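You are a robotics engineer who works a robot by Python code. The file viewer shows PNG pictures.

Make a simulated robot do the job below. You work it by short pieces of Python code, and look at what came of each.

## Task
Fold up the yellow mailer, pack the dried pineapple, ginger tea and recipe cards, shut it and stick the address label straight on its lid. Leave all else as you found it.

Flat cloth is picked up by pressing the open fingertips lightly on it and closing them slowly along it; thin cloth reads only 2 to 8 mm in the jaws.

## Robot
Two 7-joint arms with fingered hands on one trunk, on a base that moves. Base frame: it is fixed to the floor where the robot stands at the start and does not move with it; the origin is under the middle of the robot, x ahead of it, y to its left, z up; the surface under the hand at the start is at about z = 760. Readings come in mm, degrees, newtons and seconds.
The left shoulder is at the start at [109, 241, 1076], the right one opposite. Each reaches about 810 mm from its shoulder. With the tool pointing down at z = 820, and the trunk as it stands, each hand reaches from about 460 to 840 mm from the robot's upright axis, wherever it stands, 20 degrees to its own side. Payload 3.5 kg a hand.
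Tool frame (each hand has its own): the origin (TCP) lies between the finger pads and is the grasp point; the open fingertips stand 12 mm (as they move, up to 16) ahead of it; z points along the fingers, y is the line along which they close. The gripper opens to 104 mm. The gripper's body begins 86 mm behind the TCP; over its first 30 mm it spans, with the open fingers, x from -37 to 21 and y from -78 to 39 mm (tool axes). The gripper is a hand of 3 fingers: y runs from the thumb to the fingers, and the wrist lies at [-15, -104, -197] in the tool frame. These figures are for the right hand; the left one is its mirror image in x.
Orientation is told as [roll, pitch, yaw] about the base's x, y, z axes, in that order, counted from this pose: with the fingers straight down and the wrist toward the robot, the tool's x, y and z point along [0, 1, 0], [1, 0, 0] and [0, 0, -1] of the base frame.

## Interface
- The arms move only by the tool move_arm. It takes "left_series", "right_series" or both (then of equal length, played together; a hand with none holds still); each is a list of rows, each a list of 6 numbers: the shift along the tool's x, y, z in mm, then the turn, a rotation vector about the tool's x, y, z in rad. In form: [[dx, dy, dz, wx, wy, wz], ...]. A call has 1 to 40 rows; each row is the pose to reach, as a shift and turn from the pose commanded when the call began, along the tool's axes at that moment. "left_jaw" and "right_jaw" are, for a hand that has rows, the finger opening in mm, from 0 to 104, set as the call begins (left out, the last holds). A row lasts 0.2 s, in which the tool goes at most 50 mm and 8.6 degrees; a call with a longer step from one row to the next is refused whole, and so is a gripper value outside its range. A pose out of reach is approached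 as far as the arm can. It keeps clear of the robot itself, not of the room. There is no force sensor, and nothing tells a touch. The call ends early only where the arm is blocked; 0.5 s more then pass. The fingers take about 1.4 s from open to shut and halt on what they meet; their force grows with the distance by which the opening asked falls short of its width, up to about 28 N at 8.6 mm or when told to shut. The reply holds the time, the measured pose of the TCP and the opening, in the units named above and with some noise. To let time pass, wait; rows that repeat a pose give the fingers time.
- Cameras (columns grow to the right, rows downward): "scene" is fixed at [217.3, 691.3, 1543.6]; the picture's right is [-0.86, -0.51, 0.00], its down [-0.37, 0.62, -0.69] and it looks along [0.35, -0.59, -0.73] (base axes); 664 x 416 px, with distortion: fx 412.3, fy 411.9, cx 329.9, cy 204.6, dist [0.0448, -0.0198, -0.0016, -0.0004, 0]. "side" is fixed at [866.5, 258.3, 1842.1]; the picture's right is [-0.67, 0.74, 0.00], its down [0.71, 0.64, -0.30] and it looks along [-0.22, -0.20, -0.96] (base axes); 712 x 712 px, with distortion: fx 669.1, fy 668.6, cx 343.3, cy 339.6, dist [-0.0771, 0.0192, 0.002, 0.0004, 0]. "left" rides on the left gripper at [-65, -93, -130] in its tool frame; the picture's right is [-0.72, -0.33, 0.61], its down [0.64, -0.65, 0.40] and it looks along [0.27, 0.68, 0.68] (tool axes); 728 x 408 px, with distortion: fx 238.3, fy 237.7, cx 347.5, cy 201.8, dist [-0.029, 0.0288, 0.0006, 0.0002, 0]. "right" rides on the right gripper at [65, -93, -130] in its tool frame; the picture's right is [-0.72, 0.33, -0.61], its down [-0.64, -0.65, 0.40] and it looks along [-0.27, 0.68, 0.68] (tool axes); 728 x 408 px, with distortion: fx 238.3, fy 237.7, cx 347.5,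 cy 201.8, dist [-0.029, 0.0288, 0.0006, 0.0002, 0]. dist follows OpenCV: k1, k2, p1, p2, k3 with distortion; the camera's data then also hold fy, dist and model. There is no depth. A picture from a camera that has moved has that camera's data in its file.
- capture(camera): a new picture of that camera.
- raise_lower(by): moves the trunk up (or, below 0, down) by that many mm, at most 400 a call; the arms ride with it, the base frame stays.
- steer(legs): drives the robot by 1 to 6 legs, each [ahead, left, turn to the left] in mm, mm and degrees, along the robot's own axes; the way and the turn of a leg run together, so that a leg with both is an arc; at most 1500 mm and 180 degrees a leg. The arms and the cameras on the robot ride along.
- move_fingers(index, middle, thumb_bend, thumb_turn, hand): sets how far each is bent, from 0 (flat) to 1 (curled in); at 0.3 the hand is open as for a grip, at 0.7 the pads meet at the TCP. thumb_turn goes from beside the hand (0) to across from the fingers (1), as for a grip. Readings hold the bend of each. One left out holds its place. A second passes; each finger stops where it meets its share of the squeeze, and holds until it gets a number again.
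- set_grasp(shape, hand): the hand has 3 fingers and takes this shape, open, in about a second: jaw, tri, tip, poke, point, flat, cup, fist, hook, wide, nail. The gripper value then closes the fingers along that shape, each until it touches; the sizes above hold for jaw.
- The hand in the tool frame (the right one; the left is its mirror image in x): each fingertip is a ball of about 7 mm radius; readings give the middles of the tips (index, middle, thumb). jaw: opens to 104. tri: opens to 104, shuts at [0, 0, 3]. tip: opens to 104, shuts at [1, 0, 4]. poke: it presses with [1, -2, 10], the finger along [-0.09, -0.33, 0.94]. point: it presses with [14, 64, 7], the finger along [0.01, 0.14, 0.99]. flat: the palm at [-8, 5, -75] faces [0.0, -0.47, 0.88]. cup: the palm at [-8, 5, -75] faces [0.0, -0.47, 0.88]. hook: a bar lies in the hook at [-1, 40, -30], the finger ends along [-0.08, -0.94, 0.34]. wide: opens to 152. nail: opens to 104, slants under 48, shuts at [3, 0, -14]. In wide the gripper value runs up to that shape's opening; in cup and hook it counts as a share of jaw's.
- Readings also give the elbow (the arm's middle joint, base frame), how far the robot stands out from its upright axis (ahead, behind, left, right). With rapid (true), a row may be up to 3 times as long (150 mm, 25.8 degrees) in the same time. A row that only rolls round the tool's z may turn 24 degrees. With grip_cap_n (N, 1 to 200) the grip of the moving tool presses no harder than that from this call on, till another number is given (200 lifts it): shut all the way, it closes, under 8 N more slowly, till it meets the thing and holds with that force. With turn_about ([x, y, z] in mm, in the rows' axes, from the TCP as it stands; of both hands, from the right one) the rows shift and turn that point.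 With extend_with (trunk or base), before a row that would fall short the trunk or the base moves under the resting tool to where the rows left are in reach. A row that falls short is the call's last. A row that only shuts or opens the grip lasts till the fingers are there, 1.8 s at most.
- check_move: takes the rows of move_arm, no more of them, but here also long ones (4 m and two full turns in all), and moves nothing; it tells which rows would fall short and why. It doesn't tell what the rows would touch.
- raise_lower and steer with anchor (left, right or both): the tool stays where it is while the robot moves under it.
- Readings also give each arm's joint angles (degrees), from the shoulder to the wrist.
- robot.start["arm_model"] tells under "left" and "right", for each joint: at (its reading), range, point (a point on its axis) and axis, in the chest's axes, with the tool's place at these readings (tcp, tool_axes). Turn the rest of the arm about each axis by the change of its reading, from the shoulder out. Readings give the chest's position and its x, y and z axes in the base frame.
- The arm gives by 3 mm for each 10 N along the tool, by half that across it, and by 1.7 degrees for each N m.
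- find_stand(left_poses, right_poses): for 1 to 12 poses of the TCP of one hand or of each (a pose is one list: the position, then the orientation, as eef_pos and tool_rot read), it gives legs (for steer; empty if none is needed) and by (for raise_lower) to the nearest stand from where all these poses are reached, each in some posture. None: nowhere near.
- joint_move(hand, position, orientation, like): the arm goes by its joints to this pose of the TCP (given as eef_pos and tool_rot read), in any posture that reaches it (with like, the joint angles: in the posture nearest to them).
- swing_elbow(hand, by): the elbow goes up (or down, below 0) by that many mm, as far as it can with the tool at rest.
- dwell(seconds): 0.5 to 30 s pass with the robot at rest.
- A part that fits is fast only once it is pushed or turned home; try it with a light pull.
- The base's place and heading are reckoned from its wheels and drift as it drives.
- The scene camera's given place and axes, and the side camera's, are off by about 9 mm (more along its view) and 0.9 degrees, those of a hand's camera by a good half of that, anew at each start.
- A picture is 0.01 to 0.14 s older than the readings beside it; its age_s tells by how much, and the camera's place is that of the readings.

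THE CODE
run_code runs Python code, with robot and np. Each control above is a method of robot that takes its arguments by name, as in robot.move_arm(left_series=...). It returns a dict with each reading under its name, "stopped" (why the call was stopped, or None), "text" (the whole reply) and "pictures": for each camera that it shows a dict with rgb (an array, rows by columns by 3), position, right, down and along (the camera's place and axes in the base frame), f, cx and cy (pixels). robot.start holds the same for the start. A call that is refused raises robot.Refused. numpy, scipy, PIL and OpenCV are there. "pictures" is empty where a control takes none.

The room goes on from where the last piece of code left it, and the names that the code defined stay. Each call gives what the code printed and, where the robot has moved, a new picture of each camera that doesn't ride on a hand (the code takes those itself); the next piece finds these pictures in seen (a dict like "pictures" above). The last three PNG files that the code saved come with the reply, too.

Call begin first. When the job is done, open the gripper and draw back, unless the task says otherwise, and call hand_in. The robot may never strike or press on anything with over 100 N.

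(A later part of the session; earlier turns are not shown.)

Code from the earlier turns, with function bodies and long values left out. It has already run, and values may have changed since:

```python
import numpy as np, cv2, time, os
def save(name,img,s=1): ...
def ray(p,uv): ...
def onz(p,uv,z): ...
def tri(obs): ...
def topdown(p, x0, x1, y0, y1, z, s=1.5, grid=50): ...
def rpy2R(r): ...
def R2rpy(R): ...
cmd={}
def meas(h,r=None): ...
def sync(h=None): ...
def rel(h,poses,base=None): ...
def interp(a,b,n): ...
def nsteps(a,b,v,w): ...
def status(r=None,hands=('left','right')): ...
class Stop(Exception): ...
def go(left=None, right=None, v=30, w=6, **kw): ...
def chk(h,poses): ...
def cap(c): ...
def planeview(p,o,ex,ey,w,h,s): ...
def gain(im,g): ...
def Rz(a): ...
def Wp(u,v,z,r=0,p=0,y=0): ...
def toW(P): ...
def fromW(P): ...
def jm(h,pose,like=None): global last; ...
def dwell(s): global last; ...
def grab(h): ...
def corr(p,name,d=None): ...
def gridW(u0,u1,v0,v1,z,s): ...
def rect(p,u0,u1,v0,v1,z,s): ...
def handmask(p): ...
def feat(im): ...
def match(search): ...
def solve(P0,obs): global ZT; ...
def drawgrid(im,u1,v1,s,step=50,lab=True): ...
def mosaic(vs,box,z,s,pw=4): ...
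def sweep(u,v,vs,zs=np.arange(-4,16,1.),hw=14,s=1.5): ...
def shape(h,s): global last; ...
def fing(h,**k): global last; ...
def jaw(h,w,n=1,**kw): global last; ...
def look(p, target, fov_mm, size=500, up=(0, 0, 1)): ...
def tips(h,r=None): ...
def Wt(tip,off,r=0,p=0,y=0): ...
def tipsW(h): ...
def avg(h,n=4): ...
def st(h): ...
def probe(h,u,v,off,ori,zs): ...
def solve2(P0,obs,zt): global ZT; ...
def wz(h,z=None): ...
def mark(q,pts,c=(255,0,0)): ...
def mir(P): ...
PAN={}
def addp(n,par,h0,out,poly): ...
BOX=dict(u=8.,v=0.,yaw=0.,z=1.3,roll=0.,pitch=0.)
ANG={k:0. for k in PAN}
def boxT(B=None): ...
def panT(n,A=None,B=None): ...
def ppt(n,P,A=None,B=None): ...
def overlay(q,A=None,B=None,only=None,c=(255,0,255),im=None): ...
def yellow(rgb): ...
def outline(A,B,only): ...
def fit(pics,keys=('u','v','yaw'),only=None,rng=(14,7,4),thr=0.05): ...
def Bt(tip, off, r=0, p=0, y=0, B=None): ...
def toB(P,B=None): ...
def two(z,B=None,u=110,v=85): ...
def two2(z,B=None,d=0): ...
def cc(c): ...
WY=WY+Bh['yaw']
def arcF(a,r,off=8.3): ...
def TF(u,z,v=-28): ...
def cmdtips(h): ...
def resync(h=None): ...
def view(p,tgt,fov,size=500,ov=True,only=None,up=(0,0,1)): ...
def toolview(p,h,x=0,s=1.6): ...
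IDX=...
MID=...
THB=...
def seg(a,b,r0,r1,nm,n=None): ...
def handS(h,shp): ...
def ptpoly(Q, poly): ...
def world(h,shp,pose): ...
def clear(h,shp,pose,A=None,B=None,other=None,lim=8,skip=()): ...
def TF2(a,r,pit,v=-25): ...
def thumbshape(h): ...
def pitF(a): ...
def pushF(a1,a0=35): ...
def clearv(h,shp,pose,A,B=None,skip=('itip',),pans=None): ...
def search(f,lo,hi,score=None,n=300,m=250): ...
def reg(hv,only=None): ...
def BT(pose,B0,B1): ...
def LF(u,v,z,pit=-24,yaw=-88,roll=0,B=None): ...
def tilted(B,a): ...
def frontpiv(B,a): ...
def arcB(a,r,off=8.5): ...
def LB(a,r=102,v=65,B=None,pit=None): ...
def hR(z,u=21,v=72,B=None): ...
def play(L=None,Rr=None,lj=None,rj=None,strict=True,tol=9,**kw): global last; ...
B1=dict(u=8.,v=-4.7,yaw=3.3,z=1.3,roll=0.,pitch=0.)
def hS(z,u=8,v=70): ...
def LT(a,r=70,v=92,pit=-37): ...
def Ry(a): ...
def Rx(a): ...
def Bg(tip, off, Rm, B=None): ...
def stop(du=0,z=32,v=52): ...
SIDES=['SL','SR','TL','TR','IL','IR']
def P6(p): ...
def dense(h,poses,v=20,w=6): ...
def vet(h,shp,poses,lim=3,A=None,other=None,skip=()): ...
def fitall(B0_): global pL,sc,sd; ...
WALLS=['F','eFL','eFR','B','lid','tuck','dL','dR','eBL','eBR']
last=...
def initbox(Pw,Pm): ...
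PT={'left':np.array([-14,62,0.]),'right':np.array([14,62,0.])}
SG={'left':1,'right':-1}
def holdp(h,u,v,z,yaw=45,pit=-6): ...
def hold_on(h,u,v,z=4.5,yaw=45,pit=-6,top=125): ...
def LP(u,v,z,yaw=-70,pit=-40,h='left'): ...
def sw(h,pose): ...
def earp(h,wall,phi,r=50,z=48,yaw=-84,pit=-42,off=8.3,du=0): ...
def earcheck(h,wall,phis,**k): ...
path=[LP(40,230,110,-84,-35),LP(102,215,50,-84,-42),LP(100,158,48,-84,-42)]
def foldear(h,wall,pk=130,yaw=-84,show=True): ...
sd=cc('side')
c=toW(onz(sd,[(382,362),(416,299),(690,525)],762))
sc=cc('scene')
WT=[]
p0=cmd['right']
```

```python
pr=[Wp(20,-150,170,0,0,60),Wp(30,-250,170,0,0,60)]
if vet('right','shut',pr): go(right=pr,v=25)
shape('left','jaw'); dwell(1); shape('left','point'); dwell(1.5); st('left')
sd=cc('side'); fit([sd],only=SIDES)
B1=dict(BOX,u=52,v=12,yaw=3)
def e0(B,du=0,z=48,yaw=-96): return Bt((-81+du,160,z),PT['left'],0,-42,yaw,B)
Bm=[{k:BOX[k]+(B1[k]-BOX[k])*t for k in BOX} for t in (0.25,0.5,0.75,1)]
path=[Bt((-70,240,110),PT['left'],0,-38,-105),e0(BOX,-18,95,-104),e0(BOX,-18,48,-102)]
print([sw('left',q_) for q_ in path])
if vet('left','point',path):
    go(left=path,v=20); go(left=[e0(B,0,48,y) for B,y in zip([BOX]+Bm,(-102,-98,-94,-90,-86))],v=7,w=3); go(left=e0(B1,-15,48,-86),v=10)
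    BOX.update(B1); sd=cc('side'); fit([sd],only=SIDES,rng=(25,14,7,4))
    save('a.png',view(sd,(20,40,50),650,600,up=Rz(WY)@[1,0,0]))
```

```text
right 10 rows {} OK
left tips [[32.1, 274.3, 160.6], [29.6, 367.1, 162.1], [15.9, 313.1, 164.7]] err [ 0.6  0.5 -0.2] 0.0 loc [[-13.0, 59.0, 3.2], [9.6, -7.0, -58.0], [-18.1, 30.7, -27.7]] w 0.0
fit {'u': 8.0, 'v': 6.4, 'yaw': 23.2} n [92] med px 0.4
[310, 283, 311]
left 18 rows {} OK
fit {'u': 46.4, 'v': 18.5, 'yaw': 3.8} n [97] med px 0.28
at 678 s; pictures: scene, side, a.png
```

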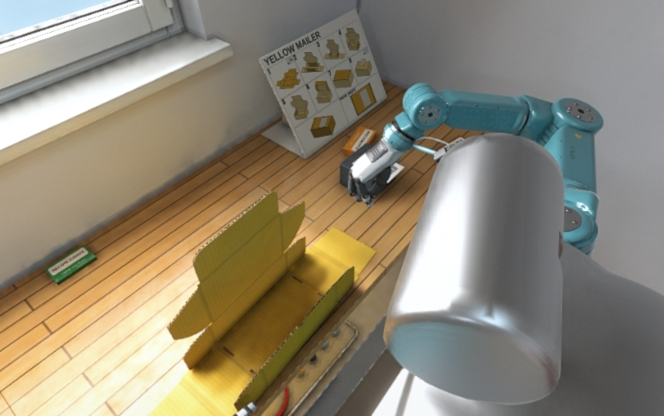

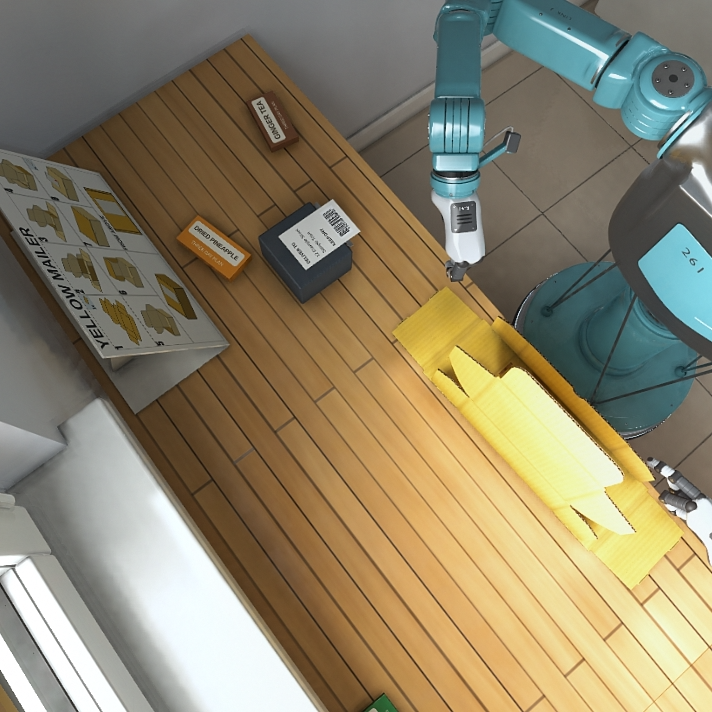

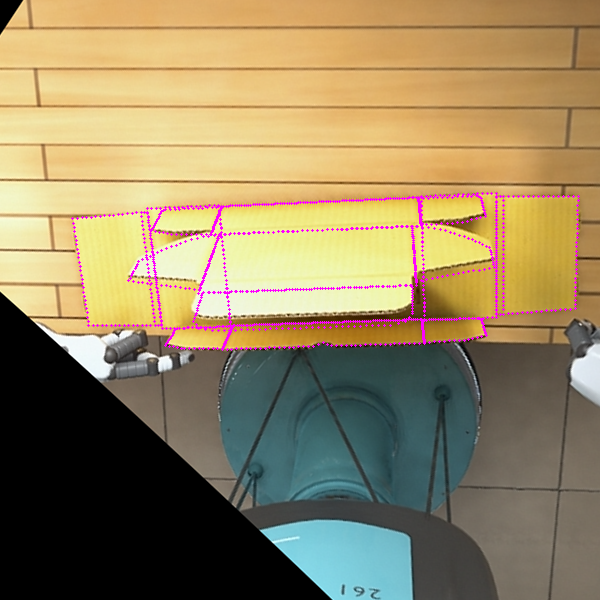

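```python
WW=np.array([30,50,72,92,110.8,130.3,151.4]); WYh=np.array([22.4,32.7,42.6,52.4,62,71.7,83.1]); WZ=np.array([3.3,3.4,3.9,3.2,0.6,-5,-14.4])
def wideS(w):
    t=np.clip((w-104)/48,-1.6,1)
    if t>=0: f=lambda a,b:[tuple(np.array(x)+(np.array(y)-np.array(x))*t) for x,y in zip(a,b)]; return (f(IDX['open'],[(7,66,-48),(6,76,-27),(6,82,-14)]),f(MID['open'],[(-11,69,-50),(-11,79,-27),(-11,83,-13)]),f(THB['open'],[(4,-57,-62),(2,-73,-33),(0,-84,-15)]))
    t=1-w/104; f=lambda a,b:[tuple(np.array(x)+(np.array(y)-np.array(x))*t) for x,y in zip(a,b)]; return (f(IDX['open'],IDX['shut']),f(MID['open'],MID['shut']),f(THB['open'],THB['shut']))
RHO=55
def sq(h,v,w,z=33,du=0,rho=None):
    rho=RHO if rho is None else rho
    return Bg((du,v*SG[h],z),(0,0,np.interp(w,WW,WZ)),Rx(-rho*SG[h]))
def earsteps(pk=129):
    S=[]
    for phi in (0,12,24,36,48,60,72,84,96,108,118,pk):
        r=np.interp(phi,[0,40,80,90,129],[58,52,50,50,56]); f=np.radians(phi)
        y=71-r*np.sin(f)+8.3*np.cos(f); y=max(y,22.4) if phi<80 else 22.4
        if phi>=80: r=(71-y+8.3*np.cos(f))/np.sin(f)
        S.append((phi,108+r*np.cos(f)+8.3*np.sin(f),min(152,float(np.interp(y,WYh,WW)))))
    return S
for phi,v,w in earsteps():
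    A=dict(ANG,B=91,F=91,eBL=phi,eFL=phi); print(phi,round(v),round(w),clear('left',wideS(w),sq('left',v,w),A,lim=2),sw('left',sq('left',v,w)))
def stopE(h,z,d=0,u=0): return Bt((u,(283.5+d)*SG[h],z),(0,2,4),0,0,-72*SG[h])
pr=[stopE('right',100,14),stopE('right',14,14)]
pl=[Bt((-95,240,100),PT['left'],0,-38,-90),sq('left',250,152,90)]
print(vet('right','shut',pr),vet('left','point',pl),chk('left',pl+[sq('left',v,w) for phi,v,w in earsteps()])[:200])
```

```text
0 166 144 {'eFL:t2': -3.5, 'eFL:ttip': -5.4, 'eBL:mtip': -0.3, 'eBL:itip': -6.2, 'eBL:i2': -6.4} 328
12 165 122 {'eFL:t2': 0.2, 'eFL:ttip': -0.7, 'eBL:itip': -2.4, 'eBL:i2': -2.6} 326
24 161 100 {'eFL:ttip': 0.7, 'eBL:itip': -1.6, 'eBL:i2': 0.2} 325
36 155 81 {'eFL:ttip': 1.4, 'eBL:itip': -1.7} 323
48 149 62 {'eFL:ttip': 1.1, 'eBL:itip': -2.7} 322
60 141 47 {'eFL:ttip': 0.5, 'eBL:itip': -3.6} 320
72 131 36 {'eFL:ttip': 0.5, 'eBL:itip': -3.8} 318
84 121 30 {'eFL:ttip': 0.3, 'eBL:itip': -3.8} 317
96 111 30 {'eFL:ttip': 0.1, 'eBL:itip': -3.7} 316
108 101 30 {'eFL:ttip': -0.1, 'eBL:itip': -3.4} 315
118 92 30 {'eFL:ttip': -0.3, 'eBL:itip': -3.0} 314
129 79 30 {'eFL:ttip': -0.5, 'eBL:itip': -2.5} 314
right 10 rows {} OK
left 22 rows {} OK
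True True every row is in reach
left fingertips at the last pose, as now bent (base frame): [[591.0, 462.0, 807.0], [530.0, 531.0, 821.0], [562.0, 486.0, 826.0]]
at 678 s; pictures: scene, side
```

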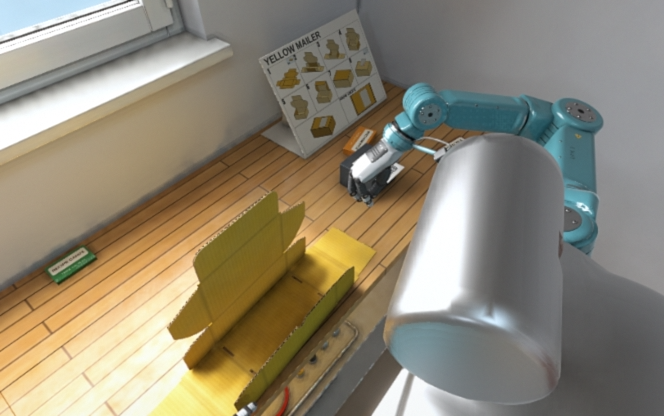

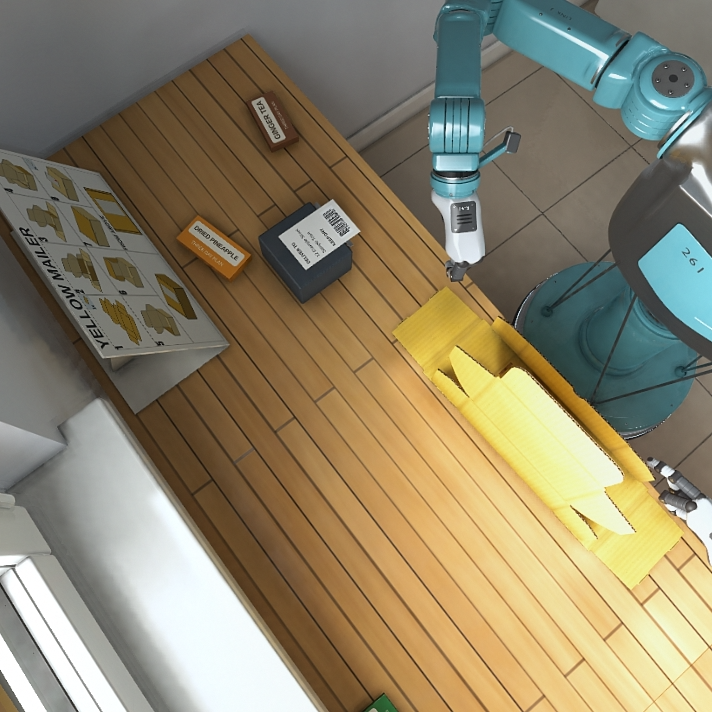

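```python
go(right=pr,v=25); go(right=stopE('right',4.5,8),v=5); go(right=stopE('right',4.5,1.5),v=3); st('right')
go(left=pl,v=25); shape('left','jaw'); dwell(1.2); shape('left','wide'); dwell(1.5); jaw('left',152); dwell(0.8)
go(left=[sq('left',215,152,33)],v=15); st('left'); print(toB(tips('left')))
ES=earsteps()
go(left=sq('left',165,152),v=6); i0=cc('left'); print(toB(tips('left')))
def sqstep(h,v,w):
    a=cmd[h]; b=sq(h,v,w); L=interp(a,b,3)
    play(**{('L' if h=='left' else 'Rr'):L,('lj' if h=='left' else 'rj'):w})
for phi,v,w in ES[1:4]: sqstep('left',v,w)
dwell(0.5); print(toB(tips('left')),last['left_grip_width']); st('right')
ANG.update(eBL=36,eFL=36,B=95,F=95); sd=cc('side'); fit([sd],only=SIDES); i1=cc('left'); sc=cc('scene')
save('a.png',np.hstack([i0['rgb'],overlay(i1)])); save('b.png',np.hstack([view(sc,(40,140,40),260,450),view(sd,(40,140,40),260,450,up=Rz(WY)@[1,0,0])]))
```

```text
right tips [[58.0, -267.2, 7.4], [74.8, -268.1, 7.7], [66.9, -266.6, 10.5]] err [-0.5 -0.4  2. ] 0.4 loc [[6.6, -0.6, 3.1], [-10.0, 2.6, 2.8], [-1.9, 2.1, 0.0]] w 0.3
left tips [[116.0, 235.1, 39.0], [114.6, 243.8, 24.4], [-49.6, 227.9, 34.2]] err [0.6 0.2 1.4] 0.4 loc [[-6.0, 83.3, -14.0], [11.0, 82.5, -12.9], [0.1, -82.4, -14.4]] w 151.7
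[[ 83.9237479  211.44445203  38.98863064]
 [ 83.12908977 220.19283257  24.37068426]
 [-81.77390503 215.33873409  34.19463629]]
[[ 83.92393838 162.62780314  37.78863064]
 [ 83.14455026 171.37755729  23.17068426]
 [-83.96424501 167.84120094  33.09412748]]
[[ 47.22760333 152.19427124  36.75442101]
 [ 47.02278757 160.96817158  22.15213615]
 [-48.57342629 155.58901769  31.81798314]] 81.3
right tips [[58.3, -267.8, 7.9], [74.6, -268.0, 8.3], [66.7, -266.5, 11.1]] err [-0.7 -0.3  2.6] 0.4 loc [[5.9, -1.2, 3.2], [-10.0, 2.6, 2.8], [-1.9, 2.1, 0.0]] w 0.3
fit {'u': 43.8, 'v': 16.7, 'yaw': 4.2} n [46] med px 0.91
at 701 s; pictures: scene, side, a.png, b.png
```

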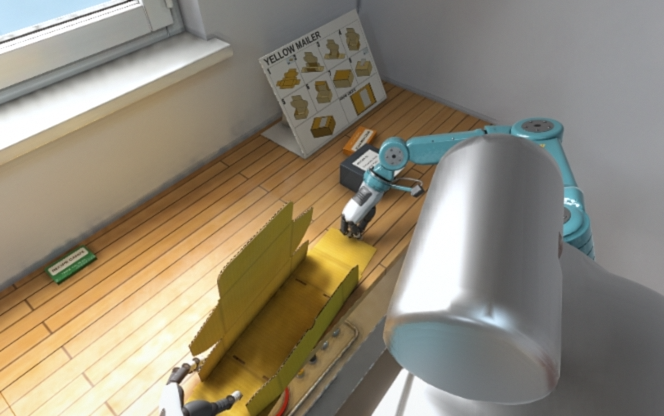

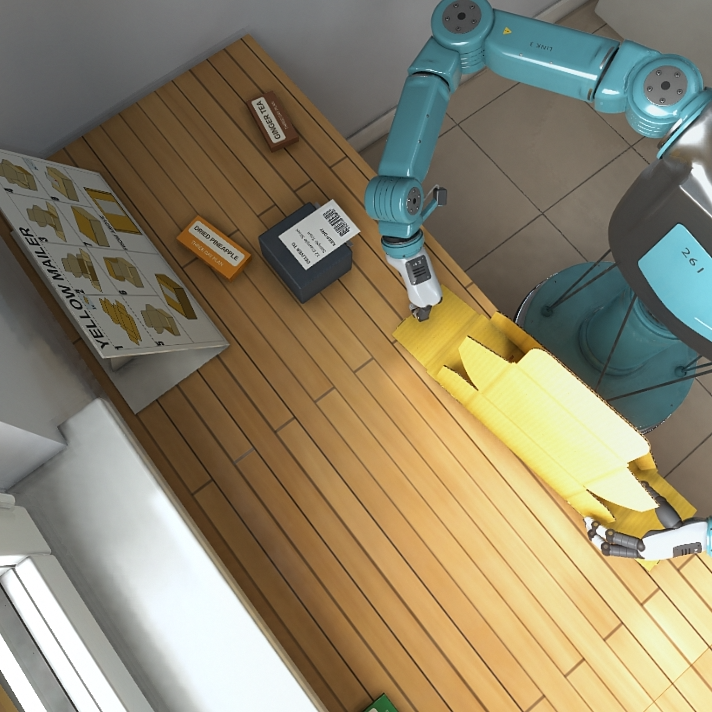

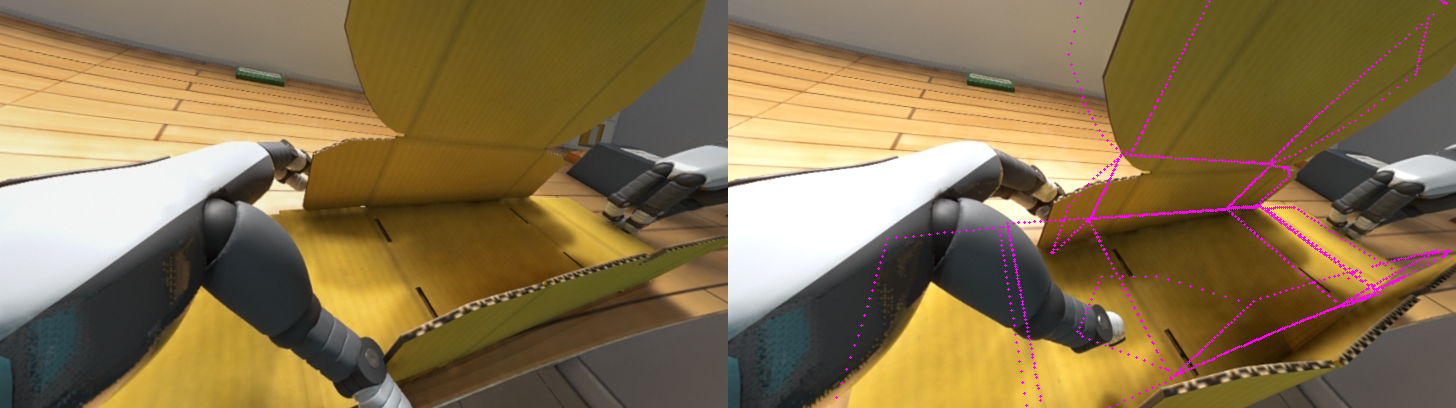

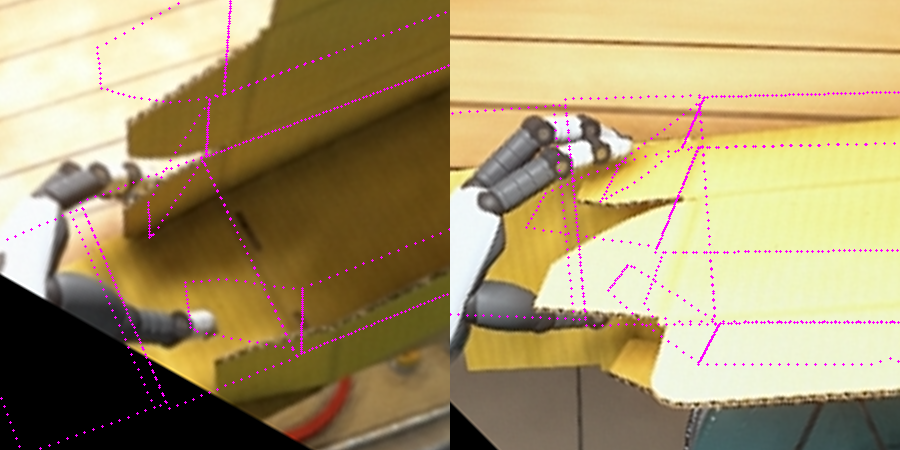

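```python
go(left=sq('left',225,81,33),v=12); jaw('left',152); dwell(1.5)
go(right=stopE('right',25,10),v=10)
ANG.update(eBL=0,eFL=0,B=96,F=93); BOX.update(u=25,yaw=8); sd=cc('side'); sc=cc('scene'); i0=cc('left')
fit([sd],only=SIDES,rng=(25,14,7,4)); fit([sd,sc,i0],keys=('B','F','eBL','eFL'),only=WALLS,rng=(14,7,4))
save('a.png',np.hstack([overlay(i0),view(sd,(40,40,40),650,408,up=Rz(WY)@[1,0,0])]))
```

```text
fit {'u': 26.9, 'v': 14.4, 'yaw': 8.5} n [80] med px 0.31
fit {'B': 99.0, 'F': 94.1, 'eBL': 5.8, 'eFL': 2.5} n [55, 175, 78] med px 0.63
at 706 s; pictures: scene, side, a.png
```

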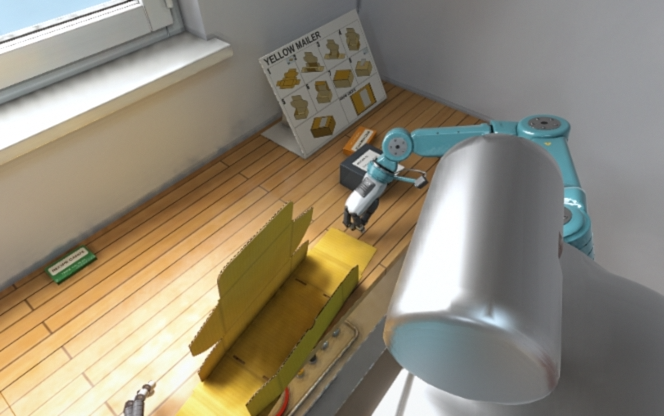

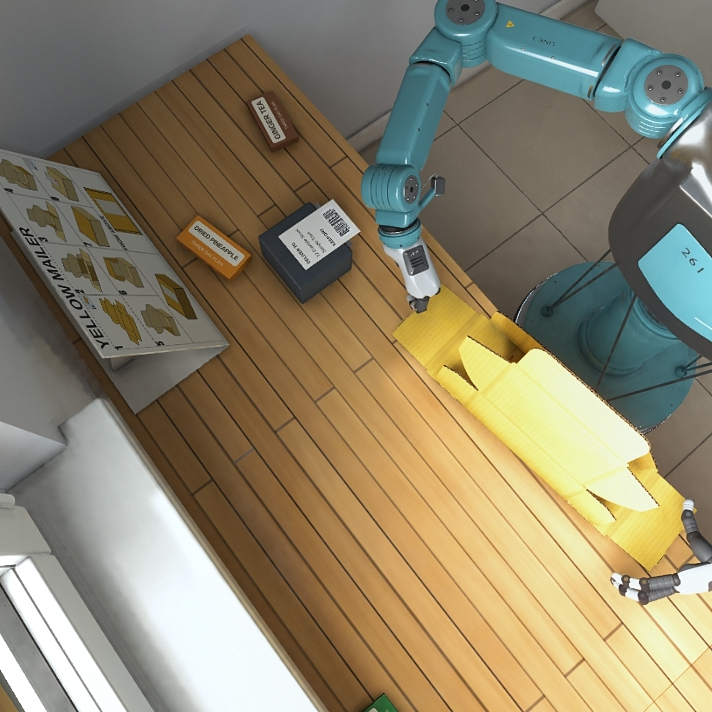

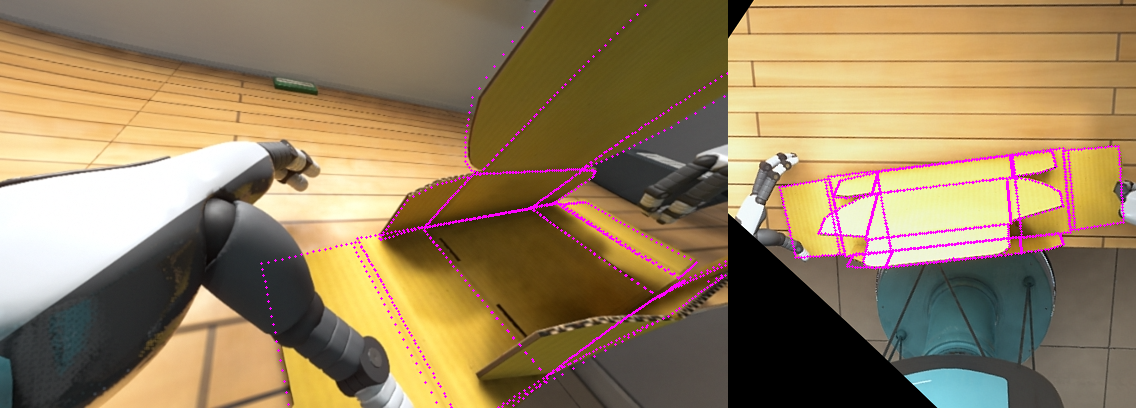

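```python
def sq(h,v,w,z=33,du=0,rho=None):
    rho=RHO if rho is None else rho
    return Bg((du,v*SG[h],z),(0,0,np.interp(w,WW,WZ)),Rz(3.5*SG[h])@Rx(-rho*SG[h]))
def earsteps(pk=129):
    S=[]
    for phi in (0,12,24,36,48,60,72,84,96,108,118,pk):
        r=np.interp(phi,[0,40,80,90,129],[46,45,48,50,56]); f=np.radians(phi)
        y=71-r*np.sin(f)+8.3*np.cos(f); y=max(y,23.5) if phi<80 else 23.5
        if phi>=80: r=(71-y+8.3*np.cos(f))/np.sin(f)
        S.append((phi,108+r*np.cos(f)+8.3*np.sin(f),min(152,float(np.interp(y,WYh,WW)))))
    return S
ES=earsteps(); print([(p_,round(v),round(w)) for p_,v,w in ES])
c=chk('left',[sq('left',215,152,du=-4)]+[sq('left',v,w) for p_,v,w in ES]); print(c[:150])
if c.startswith('every'):
    go(right=stopE('right',20,9),v=10); go(right=stopE('right',4.5,8),v=5); go(right=stopE('right',4.5,0.5),v=3); st('right')
    go(left=sq('left',210,152,du=-4),v=15); go(left=sq('left',153,152,du=-3),v=6); i0=cc('left'); print(toB(tips('left')))
    for phi,v,w in ES[1:4]: sqstep('left',v,w)
    dwell(0.5); print(toB(tips('left')),last['left_grip_width']); st('right')
    ANG.update(eBL=33,eFL=33,B=95,F=95); sd=cc('side'); fit([sd],only=SIDES); i1=cc('left'); sc=cc('scene')
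    save('a.png',np.hstack([i0['rgb'],overlay(i1)]))
```

```text
[(0, 154, 144), (12, 154, 126), (24, 153, 107), (36, 149, 90), (48, 145, 72), (60, 138, 55), (72, 131, 42), (84, 121, 32), (96, 111, 32), (108, 101, 32), (118, 92, 32), (129, 80, 32)]
every row is in reach
left fingertips at the last pose, as now bent (base frame): [[585.0, 489.0, 808.0], [586.0, 498.0, 794.0], [419.0, 490.0, 804.0]
right tips [[62.9, -268.2, 9.0], [79.2, -267.5, 7.9], [71.2, -266.6, 10.7]] err [0.6 0.1 2.2] 0.3 loc [[6.0, -0.9, 1.7], [-10.0, 2.6, 2.8], [-1.9, 2.1, 0.0]] w 0.3
[[ 79.80601333 156.24846653  38.34182702]
 [ 79.50768962 164.77425957  23.31978136]
 [-86.68642458 151.25411984  33.47616991]]
[[ 47.58983195 147.77800452  37.84339432]
 [ 47.81672865 157.59985201  23.33616062]
 [-54.72333264 146.72656554  32.37980319]] 89.5
right tips [[62.9, -268.0, 9.0], [79.3, -267.2, 7.9], [71.2, -266.4, 10.7]] err [0.6 0.3 2.2] 0.3 loc [[6.0, -0.9, 1.7], [-10.0, 2.6, 2.8], [-1.9, 2.1, 0.0]] w 0.3
fit {'u': 25.8, 'v': 13.8, 'yaw': 8.4} n [54] med px 0.62
at 718 s; pictures: scene, side, a.png
```

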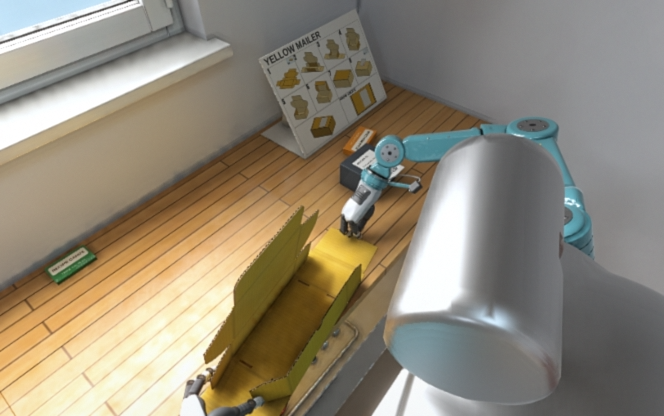

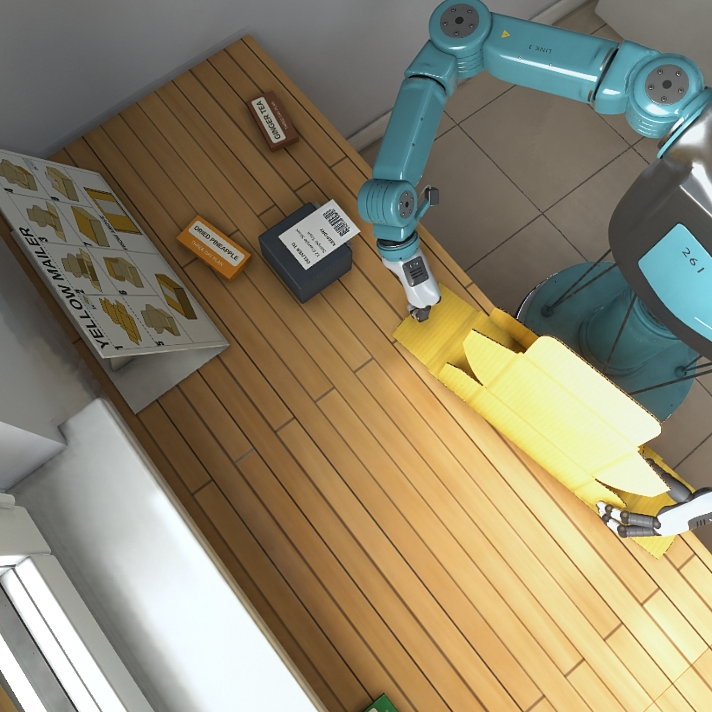

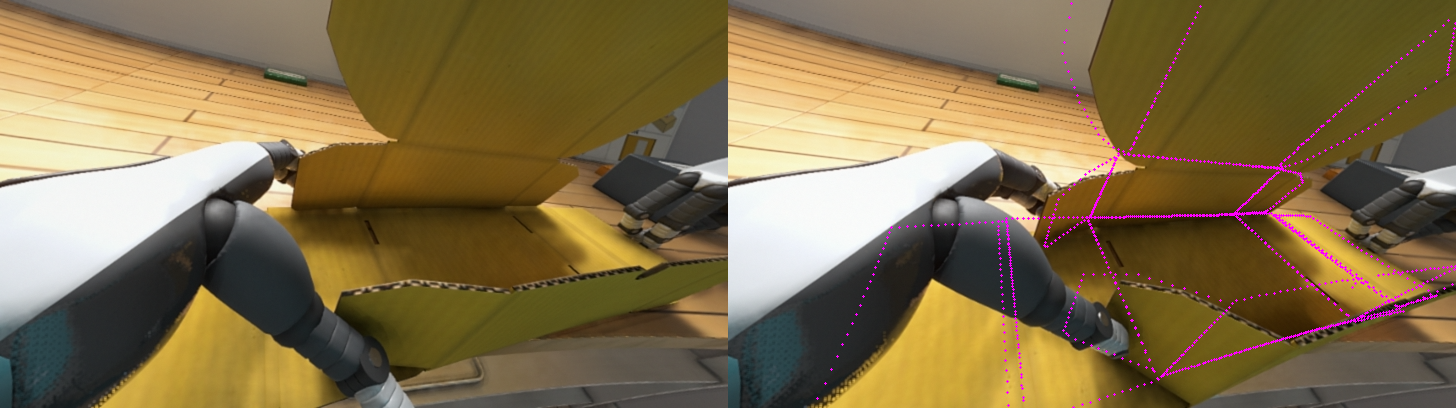

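```python
BOX.update(u=18,yaw=10); ANG.update(eBL=20,eFL=55,B=104,F=95)
fit([sd,i1],only=SIDES,rng=(20,10,5)); fit([sd,sc,i1],keys=('B','F','eBL','eFL'),only=WALLS,rng=(14,7,4)); print(toB(tips('left')))
save('a.png',np.hstack([overlay(i1),view(sc,(40,140,40),260,408)]))
```

```text
fit {'u': 16.0, 'v': 7.8, 'yaw': 11.2} n [62, 20] med px 0.48
fit {'B': 101.9, 'F': 91.9, 'eBL': 7.7, 'eFL': 47.9} n [48, 171, 83] med px 0.75
[[ 66.60751567 149.72573394  37.84339432]
 [ 67.30314623 159.52554354  23.33616062]
 [-35.63914858 153.56094224  32.37980319]]
at 718 s; pictures: a.png
```

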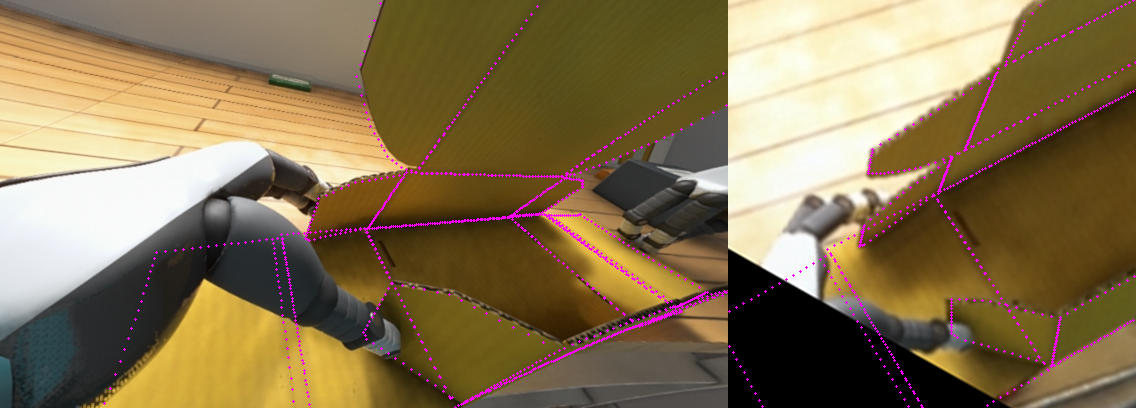

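```python
go(left=sq('left',160,110,du=8),lj=125,v=4); dwell(0.8); go(left=sq('left',230,125,du=0),v=15); go(left=sq('left',290,125,110),v=20)
go(right=stopE('right',110,14),v=15); thumbshape('right')
last=robot.steer(legs=[[-55,0,4]]); dwell(0.6); resync(); print(toW([*last['robot x, y, heading'][:2],0]),last['robot x, y, heading'])
go(left=Bt((0,280,170),(0,0,0),0,0,-60),right=Bt((0,-280,170),(0,0,0),0,0,55),v=25,w=7); dwell(0.8); hv=[cc('left'),cc('right')]
ANG.update(eFL=15,eBL=5,B=98,F=93); reg(hv,SIDES); sc=cc('scene'); fit(hv+[sc],keys=('B','F','eBL','eFL','eBR','eFR'),only=WALLS,rng=(14,7,4))
save('a.png',np.hstack([overlay(hv[0]),overlay(hv[1])]))
```

```text
[[5.0, -6.6, -56.4], [-8.7, -3.6, -47.7], [0.9, -31.3, -14.8]]
[-475.94242513   -5.46623921 -760.        ] [2.5, 471.9, -3.9]
fit {'u': 15.0, 'v': 9.7, 'yaw': 11.2} n [93] med px 0.5
fit {'u': 14.7, 'v': 8.5, 'yaw': 11.5} n [71, 71] med px 0.49
drift [-0.5 -1.1  0. ] yaw 0.26
fit {'B': 99.1, 'F': 92.7, 'eBL': 4.8, 'eFL': 27.1, 'eBR': 1.6, 'eFR': -0.7} n [143, 119, 185] med px 0.43
at 738 s; pictures: scene, side, a.png
```

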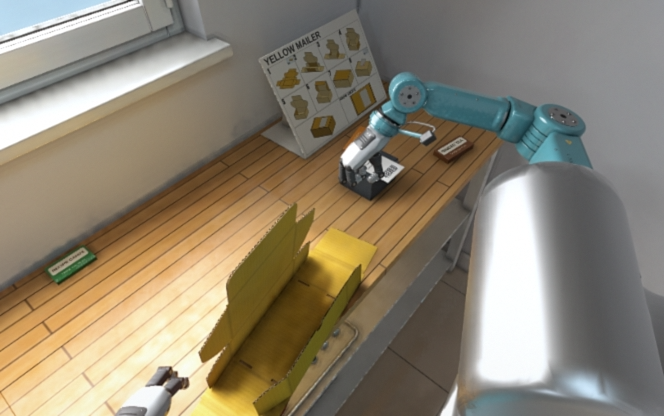

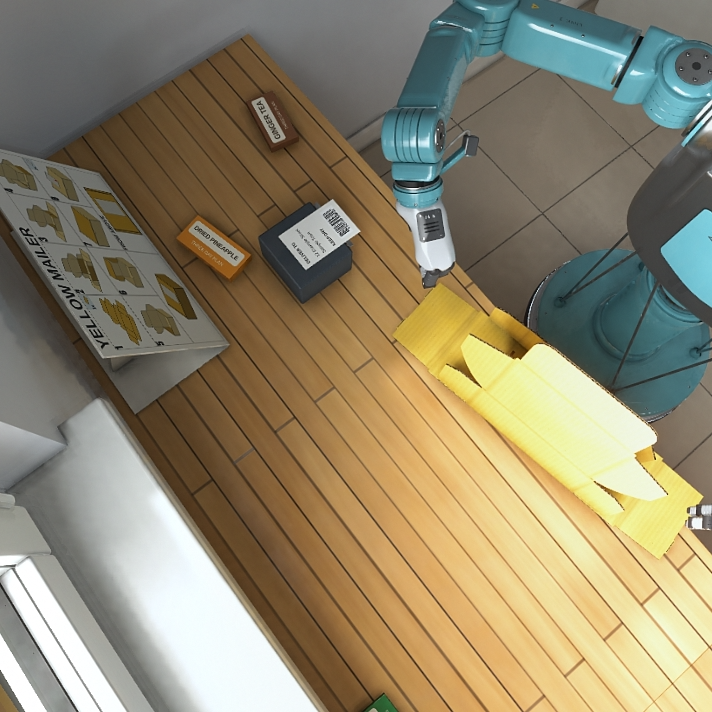

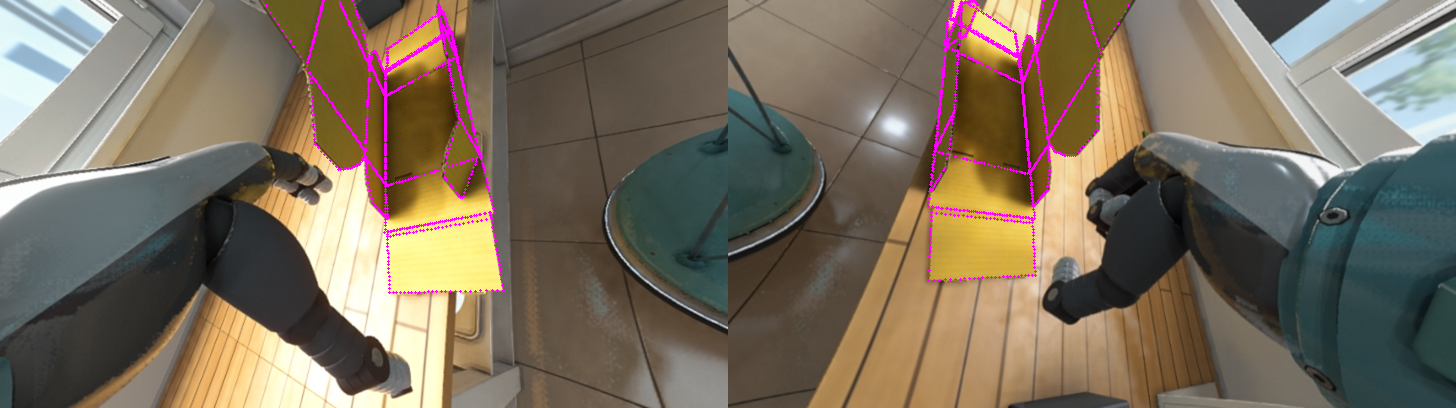

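```python
TH={'right':np.array([0.4,-31.1,-14.4]),'left':np.array([-0.4,-31.1,-14.4])}
def stopN(h,z,d=0,u=0,yaw=80): return Bt((u,(282.5+d)*SG[h],z),TH[h],0,0,-yaw*SG[h])
def two_tips(h,T,Fg,z=33):
    # T: thumb (u,v), Fg: index (u,v) in box axes with v>0 outward; returns pose and opening
    T=np.array(T,float);Fg=np.array(Fg,float)+[0,3.4]; d=Fg-T; y=np.linalg.norm(d)/2; w=float(min(152,np.interp(y,WYh,WW))); c=(T+Fg)/2; psi=np.degrees(np.arctan2(d[1],d[0]))
    return Bg((c[0],c[1]*SG[h],z),(0,0,np.interp(w,WW,WZ)),Rz(psi*SG[h])@Rx(-RHO*SG[h])),w
def epos(s,phi,r,off=8.3,lean=0):
    f=np.radians(phi); return (s*(71-lean-r*np.sin(f)+off*np.cos(f)),108+r*np.cos(f)+off*np.sin(f))
def tstep(h,T,Fg,n=3,z=33):
    b,w=two_tips(h,T,Fg,z); n=max(n,nsteps(cmd[h],b,10,3)); play(**{('L' if h=='left' else 'Rr'):interp(cmd[h],b,n),('lj' if h=='left' else 'rj'):w})
def measure(keys,only=None,rng=(14,7,4),cams=('left','right')):
    global sd,sc,hv
    sd=cc('side'); sc=cc('scene'); hv=[cc(c) for c in cams]
    fit([sd]+hv[:1],only=SIDES,rng=(16,8,4)); fit([sd,sc]+hv,keys=keys,only=only or WALLS,rng=rng)
pr=[stopN('right',100,12),stopN('right',15,12)]
a0,_=two_tips('left',(-75,240),(82,240),100); a1,w1=two_tips('left',(-75,210),(82,210)); a2,_=two_tips('left',(-73,152),(82,154))
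if vet('right','thumb',pr) and vet('left',wideS(w1),[a0,a1,a2],lim=0)|True:
    go(right=pr,v=25); go(right=stopN('right',6.5,8),v=4); go(right=stopN('right',6.5,0),v=3); st('right')
    go(left=[a0,a1],lj=w1,v=25); dwell(0.5); go(left=a2,v=8)
    for phi,r,uf in ((27,46,72),(38,46,70),(50,46,70),(62,47,71),(74,48,73),(86,48,74),(93,48,75)):
        T=epos(-1,phi,r); tstep('left',T,(uf,max(T[1],116)))
    dwell(0.5); st('right'); ANG.update(eFL=90,eBL=5); measure(('B','F','eBL','eFL')); print(toB(tips('left')))
    save('a.png',np.hstack([overlay(hv[0]),view(sc,(20,120,40),260,408)]))
```

```text
right 10 rows {} OK
left 21 rows {} OK
right tips [[65.5, -241.9, 51.6], [80.1, -240.3, 41.4], [71.1, -268.3, 8.6]] err [0.9 0.3 1.6] 0.4 loc [[5.9, -5.0, -57.9], [-8.7, -3.6, -47.7], [0.9, -31.3, -14.8]] w 36.0
right tips [[66.1, -242.5, 52.1], [80.6, -240.8, 41.9], [72.9, -267.8, 8.5]] err [ 1.4 -0.2  2.1] 0.3 loc [[5.9, -5.0, -57.9], [-8.7, -3.6, -47.7], [-0.3, -30.3, -14.2]] w 35.4
fit {'u': 19.0, 'v': 11.2, 'yaw': 9.5} n [47, 9] med px 0.76
fit {'B': 99.6, 'F': 81.9, 'eBL': -3.6, 'eFL': 86.8} n [49, 69, 24, 22] med px 0.82
[[ 67.20717486 116.14039681  38.52960937]
 [ 65.95418235 126.73021295  24.87399499]
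 [-33.68573779 112.59624443  34.18459372]]
at 758 s; pictures: scene, side, a.png
```

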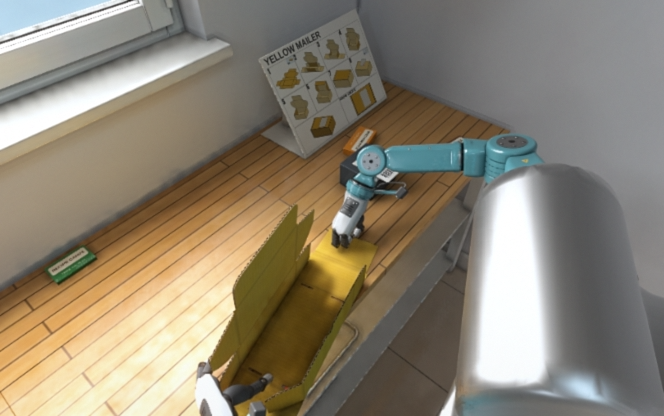

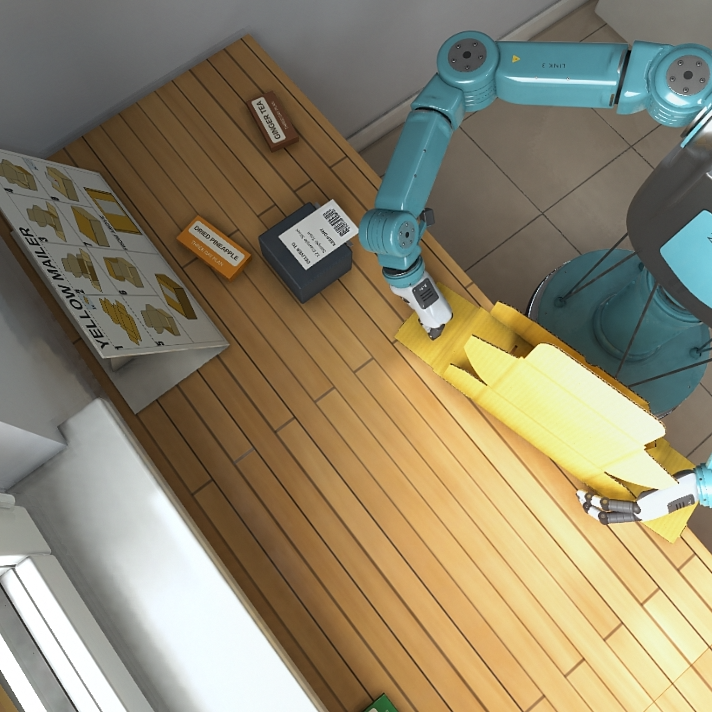

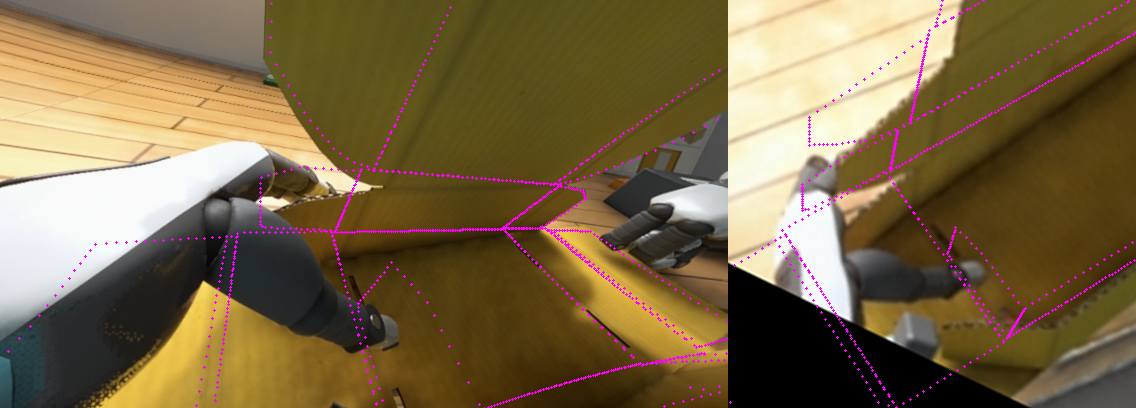

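```python
c=toW(onz(sd,[(394,338),(675,543),(443,286)],762)); print(c)
initbox(c[:2],[(64.5,-277.5),(64.5,277.5)]); ANG.update(eFL=45,eBL=15,B=100,F=92)
fit([sd]+hv[:1],only=SIDES,rng=(10,6,4)); fit([sd,sc]+hv,keys=('B','F','eBL','eFL'),only=WALLS,rng=(20,10,5)); print(toB(tips('left')),toB(tips('right')))
save('a.png',np.hstack([overlay(hv[0]),view(sc,(0,120,40),300,408)])); save('b.png',view(sd,(0,40,40),650,600,up=Rz(WY)@[1,0,0]))
```

```text
[[ 132.02105742 -243.5032381     2.        ]
 [ -13.2995635   291.8440317     2.        ]
 [   5.22107537 -265.8740503     2.        ]]
{'u': np.float64(-2.886640260699714), 'v': np.float64(7.273273247633362), 'yaw': np.float64(15.187041036118927), 'z': 1.3, 'roll': 0.0, 'pitch': 0.0}
fit {'u': -2.2, 'v': 6.7, 'yaw': 14.7} n [74, 3] med px 0.27
fit {'B': 97.2, 'F': 90.7, 'eBL': 2.8, 'eFL': 40.5} n [95, 178, 25, 43] med px 0.93
[[ 98.92141844 108.72901268  38.52960937]
 [ 98.6166938  119.38834375  24.87399499]
 [ -1.88613272 114.18597777  34.18459372]] [[   3.00376707 -258.36820217   52.09825285]
 [  17.54225921 -260.42303282   41.92132221]
 [   3.20706264 -284.50825439    8.45336379]]
at 758 s; pictures: a.png, b.png
```

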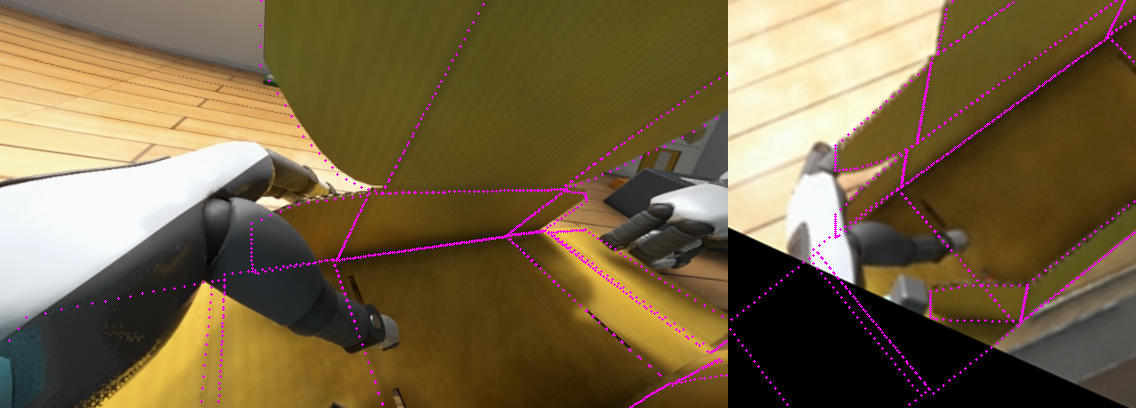

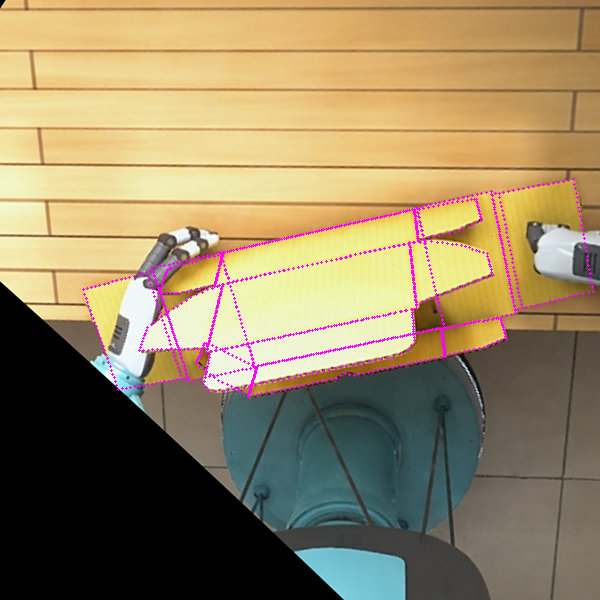

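```python
p0=cmd['left']; d=Rz(WY+BOX['yaw'])
go(left=[(p0[0]+d@[4,50,5],p0[1]),(p0[0]+d@[4,110,25],p0[1]),(p0[0]+d@[10,150,100],p0[1])],v=15)
p0=cmd['right']; go(right=[(p0[0]+d@[0,-8,10],p0[1]),(p0[0]+d@[0,-8,120],p0[1])],v=15)
shape('right','jaw'); dwell(1.5); shape('right','wide'); jaw('right',80); dwell(2); st('right')
shape('left','jaw'); dwell(1); shape('left','point'); dwell(1); st('left')
measure(('B','F','eBL','eFL'))
def spr(h,v,z,w=110,du=-1,pit=-5,B=None): return Bt((du,v,z),(0,0,np.interp(w,WW,WZ)),0,pit,0,B)
for w,z in ((80,100),(80,14),(110,12)): print(w,z,clear('right',wideS(w),spr('right',40,z,w),lim=6))
pr=[Bt((-20,-170,150),(0,0,0),0,-5,25),spr('right',-40,140,80,-22),spr('right',40,130,80,-22),spr('right',40,80,80,-14),spr('right',40,16,80,-4)]
print([sw('right',q_) for q_ in pr]); vet('right',wideS(80),pr)
```

```text
right tips [[65.8, -198.0, 108.9], [83.0, -198.0, 107.6], [73.8, -293.3, 108.8]] err [ 0.3 -0.1 -0.2] 0.4 loc [[6.1, 47.2, 2.9], [-11.1, 46.9, 4.2], [-0.1, -48.2, 3.2]] w 81.1
left tips [[51.8, 285.3, 147.6], [-31.7, 325.4, 159.9], [14.7, 296.9, 165.1]] err [-0.2 -1.3  0.2] 0.2 loc [[-14.7, 63.8, -0.3], [9.6, -6.8, -56.6], [-17.2, 30.9, -27.3]] w 0.0
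fit {'u': -2.1, 'v': 6.1, 'yaw': 14.8} n [81, 43] med px 0.54
fit {'B': 97.5, 'F': 90.4, 'eBL': 6.0, 'eFL': 40.8} n [57, 183, 108, 58] med px 0.74
80 100 {'lid:m1': -9.3, 'lid:mtip': -4.6, 'lid:m2': -8.8, 'lid:i2': 4.8, 'lid:itip': 4.3}
80 14 {'base:ttip': 1.4, 'B:m1': 0.9, 'B:m2': 1.4}
110 12 {'base:ttip': -2.5, 'F:t2': -0.2, 'F:ttip': -0.6, 'F:t1': 4.4, 'B:m1': -5.4, 'B:mtip': -5.2, 'B:m2': -5.4, 'B:i2': 3.0, 'B:itip': 0.8, 'lid:m1': 5.2}
[283, 262, 298, 308, 333]
right 28 rows {'dR:m1': (0.6, 5), 'dR:m2': (1.1, 5), 'lid:m1': (2.9, 12), 'F:ttip': (0.1, 23), 'F:t2': (-0.3, 24)} OK
at 776 s; pictures: scene, side
```

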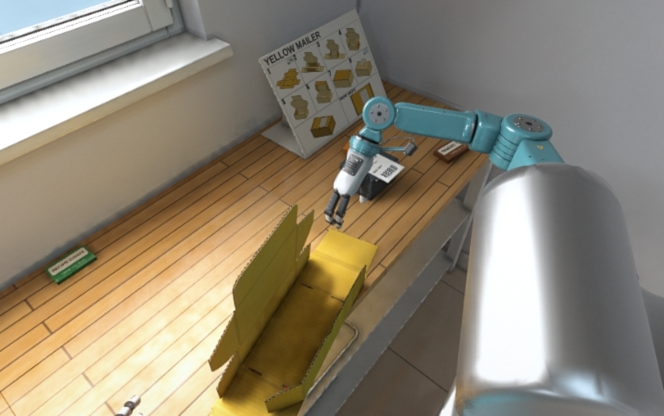

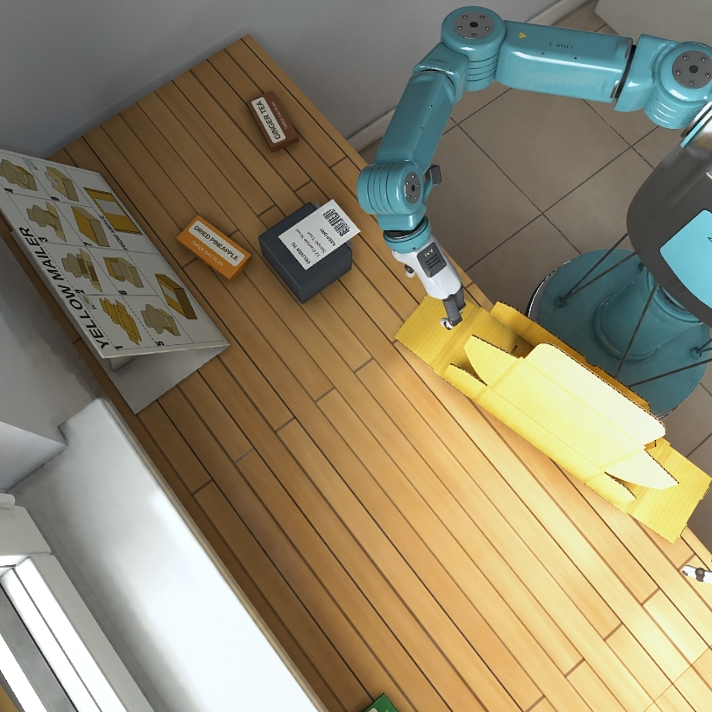

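```python
def spr(h,v,z,w=106,du=-1,pit=-1,B=None): return Bt((du,v,z),(0,0,3),0,pit,0,B)
jaw('right',60); dwell(1)
pr=[Bt((-25,-170,150),(0,0,0),0,-5,25),spr('right',-40,140,du=-22),spr('right',35,130,du=-20),spr('right',35,80,du=-12),spr('right',35,15,du=-3)]
if vet('right',wideS(60),pr):
    go(right=pr,v=20); jaw('right',106); dwell(1.5); st('right')
    B1=dict(BOX,u=45,v=12,yaw=7)
    go(right=spr('right',35,15,du=-3,B=B1),v=5,w=1.2); dwell(0.5); BOX.update(B1)
    measure(('B','F','eBL','eFL'),cams=('left',)); print(toB(tips('right')))
    save('a.png',np.hstack([overlay(hv[0]),view(sd,(20,40,40),650,408,up=Rz(WY)@[1,0,0])]))
```

```text
right 27 rows {} OK
right tips [[39.8, 58.0, 16.8], [45.7, 42.9, 15.0], [-77.0, 23.1, 16.5]] err [-1.6 -1.3 -0.8] 0.1 loc [[5.2, 58.7, 1.4], [-10.9, 60.5, 3.3], [1.5, -63.1, -0.4]] w 103.4
fit {'u': 35.8, 'v': 11.9, 'yaw': 7.6} n [60, 25] med px 0.44
fit {'B': 97.0, 'F': 92.7, 'eBL': 2.6, 'eFL': 45.7} n [43, 24, 42] med px 0.67
[[ 64.51534884  38.06523008  18.30900836]
 [ 65.61517836  22.14577175  15.88801237]
 [-58.66743323  34.31384803  19.36225695]]
at 790 s; pictures: scene, side, a.png
```

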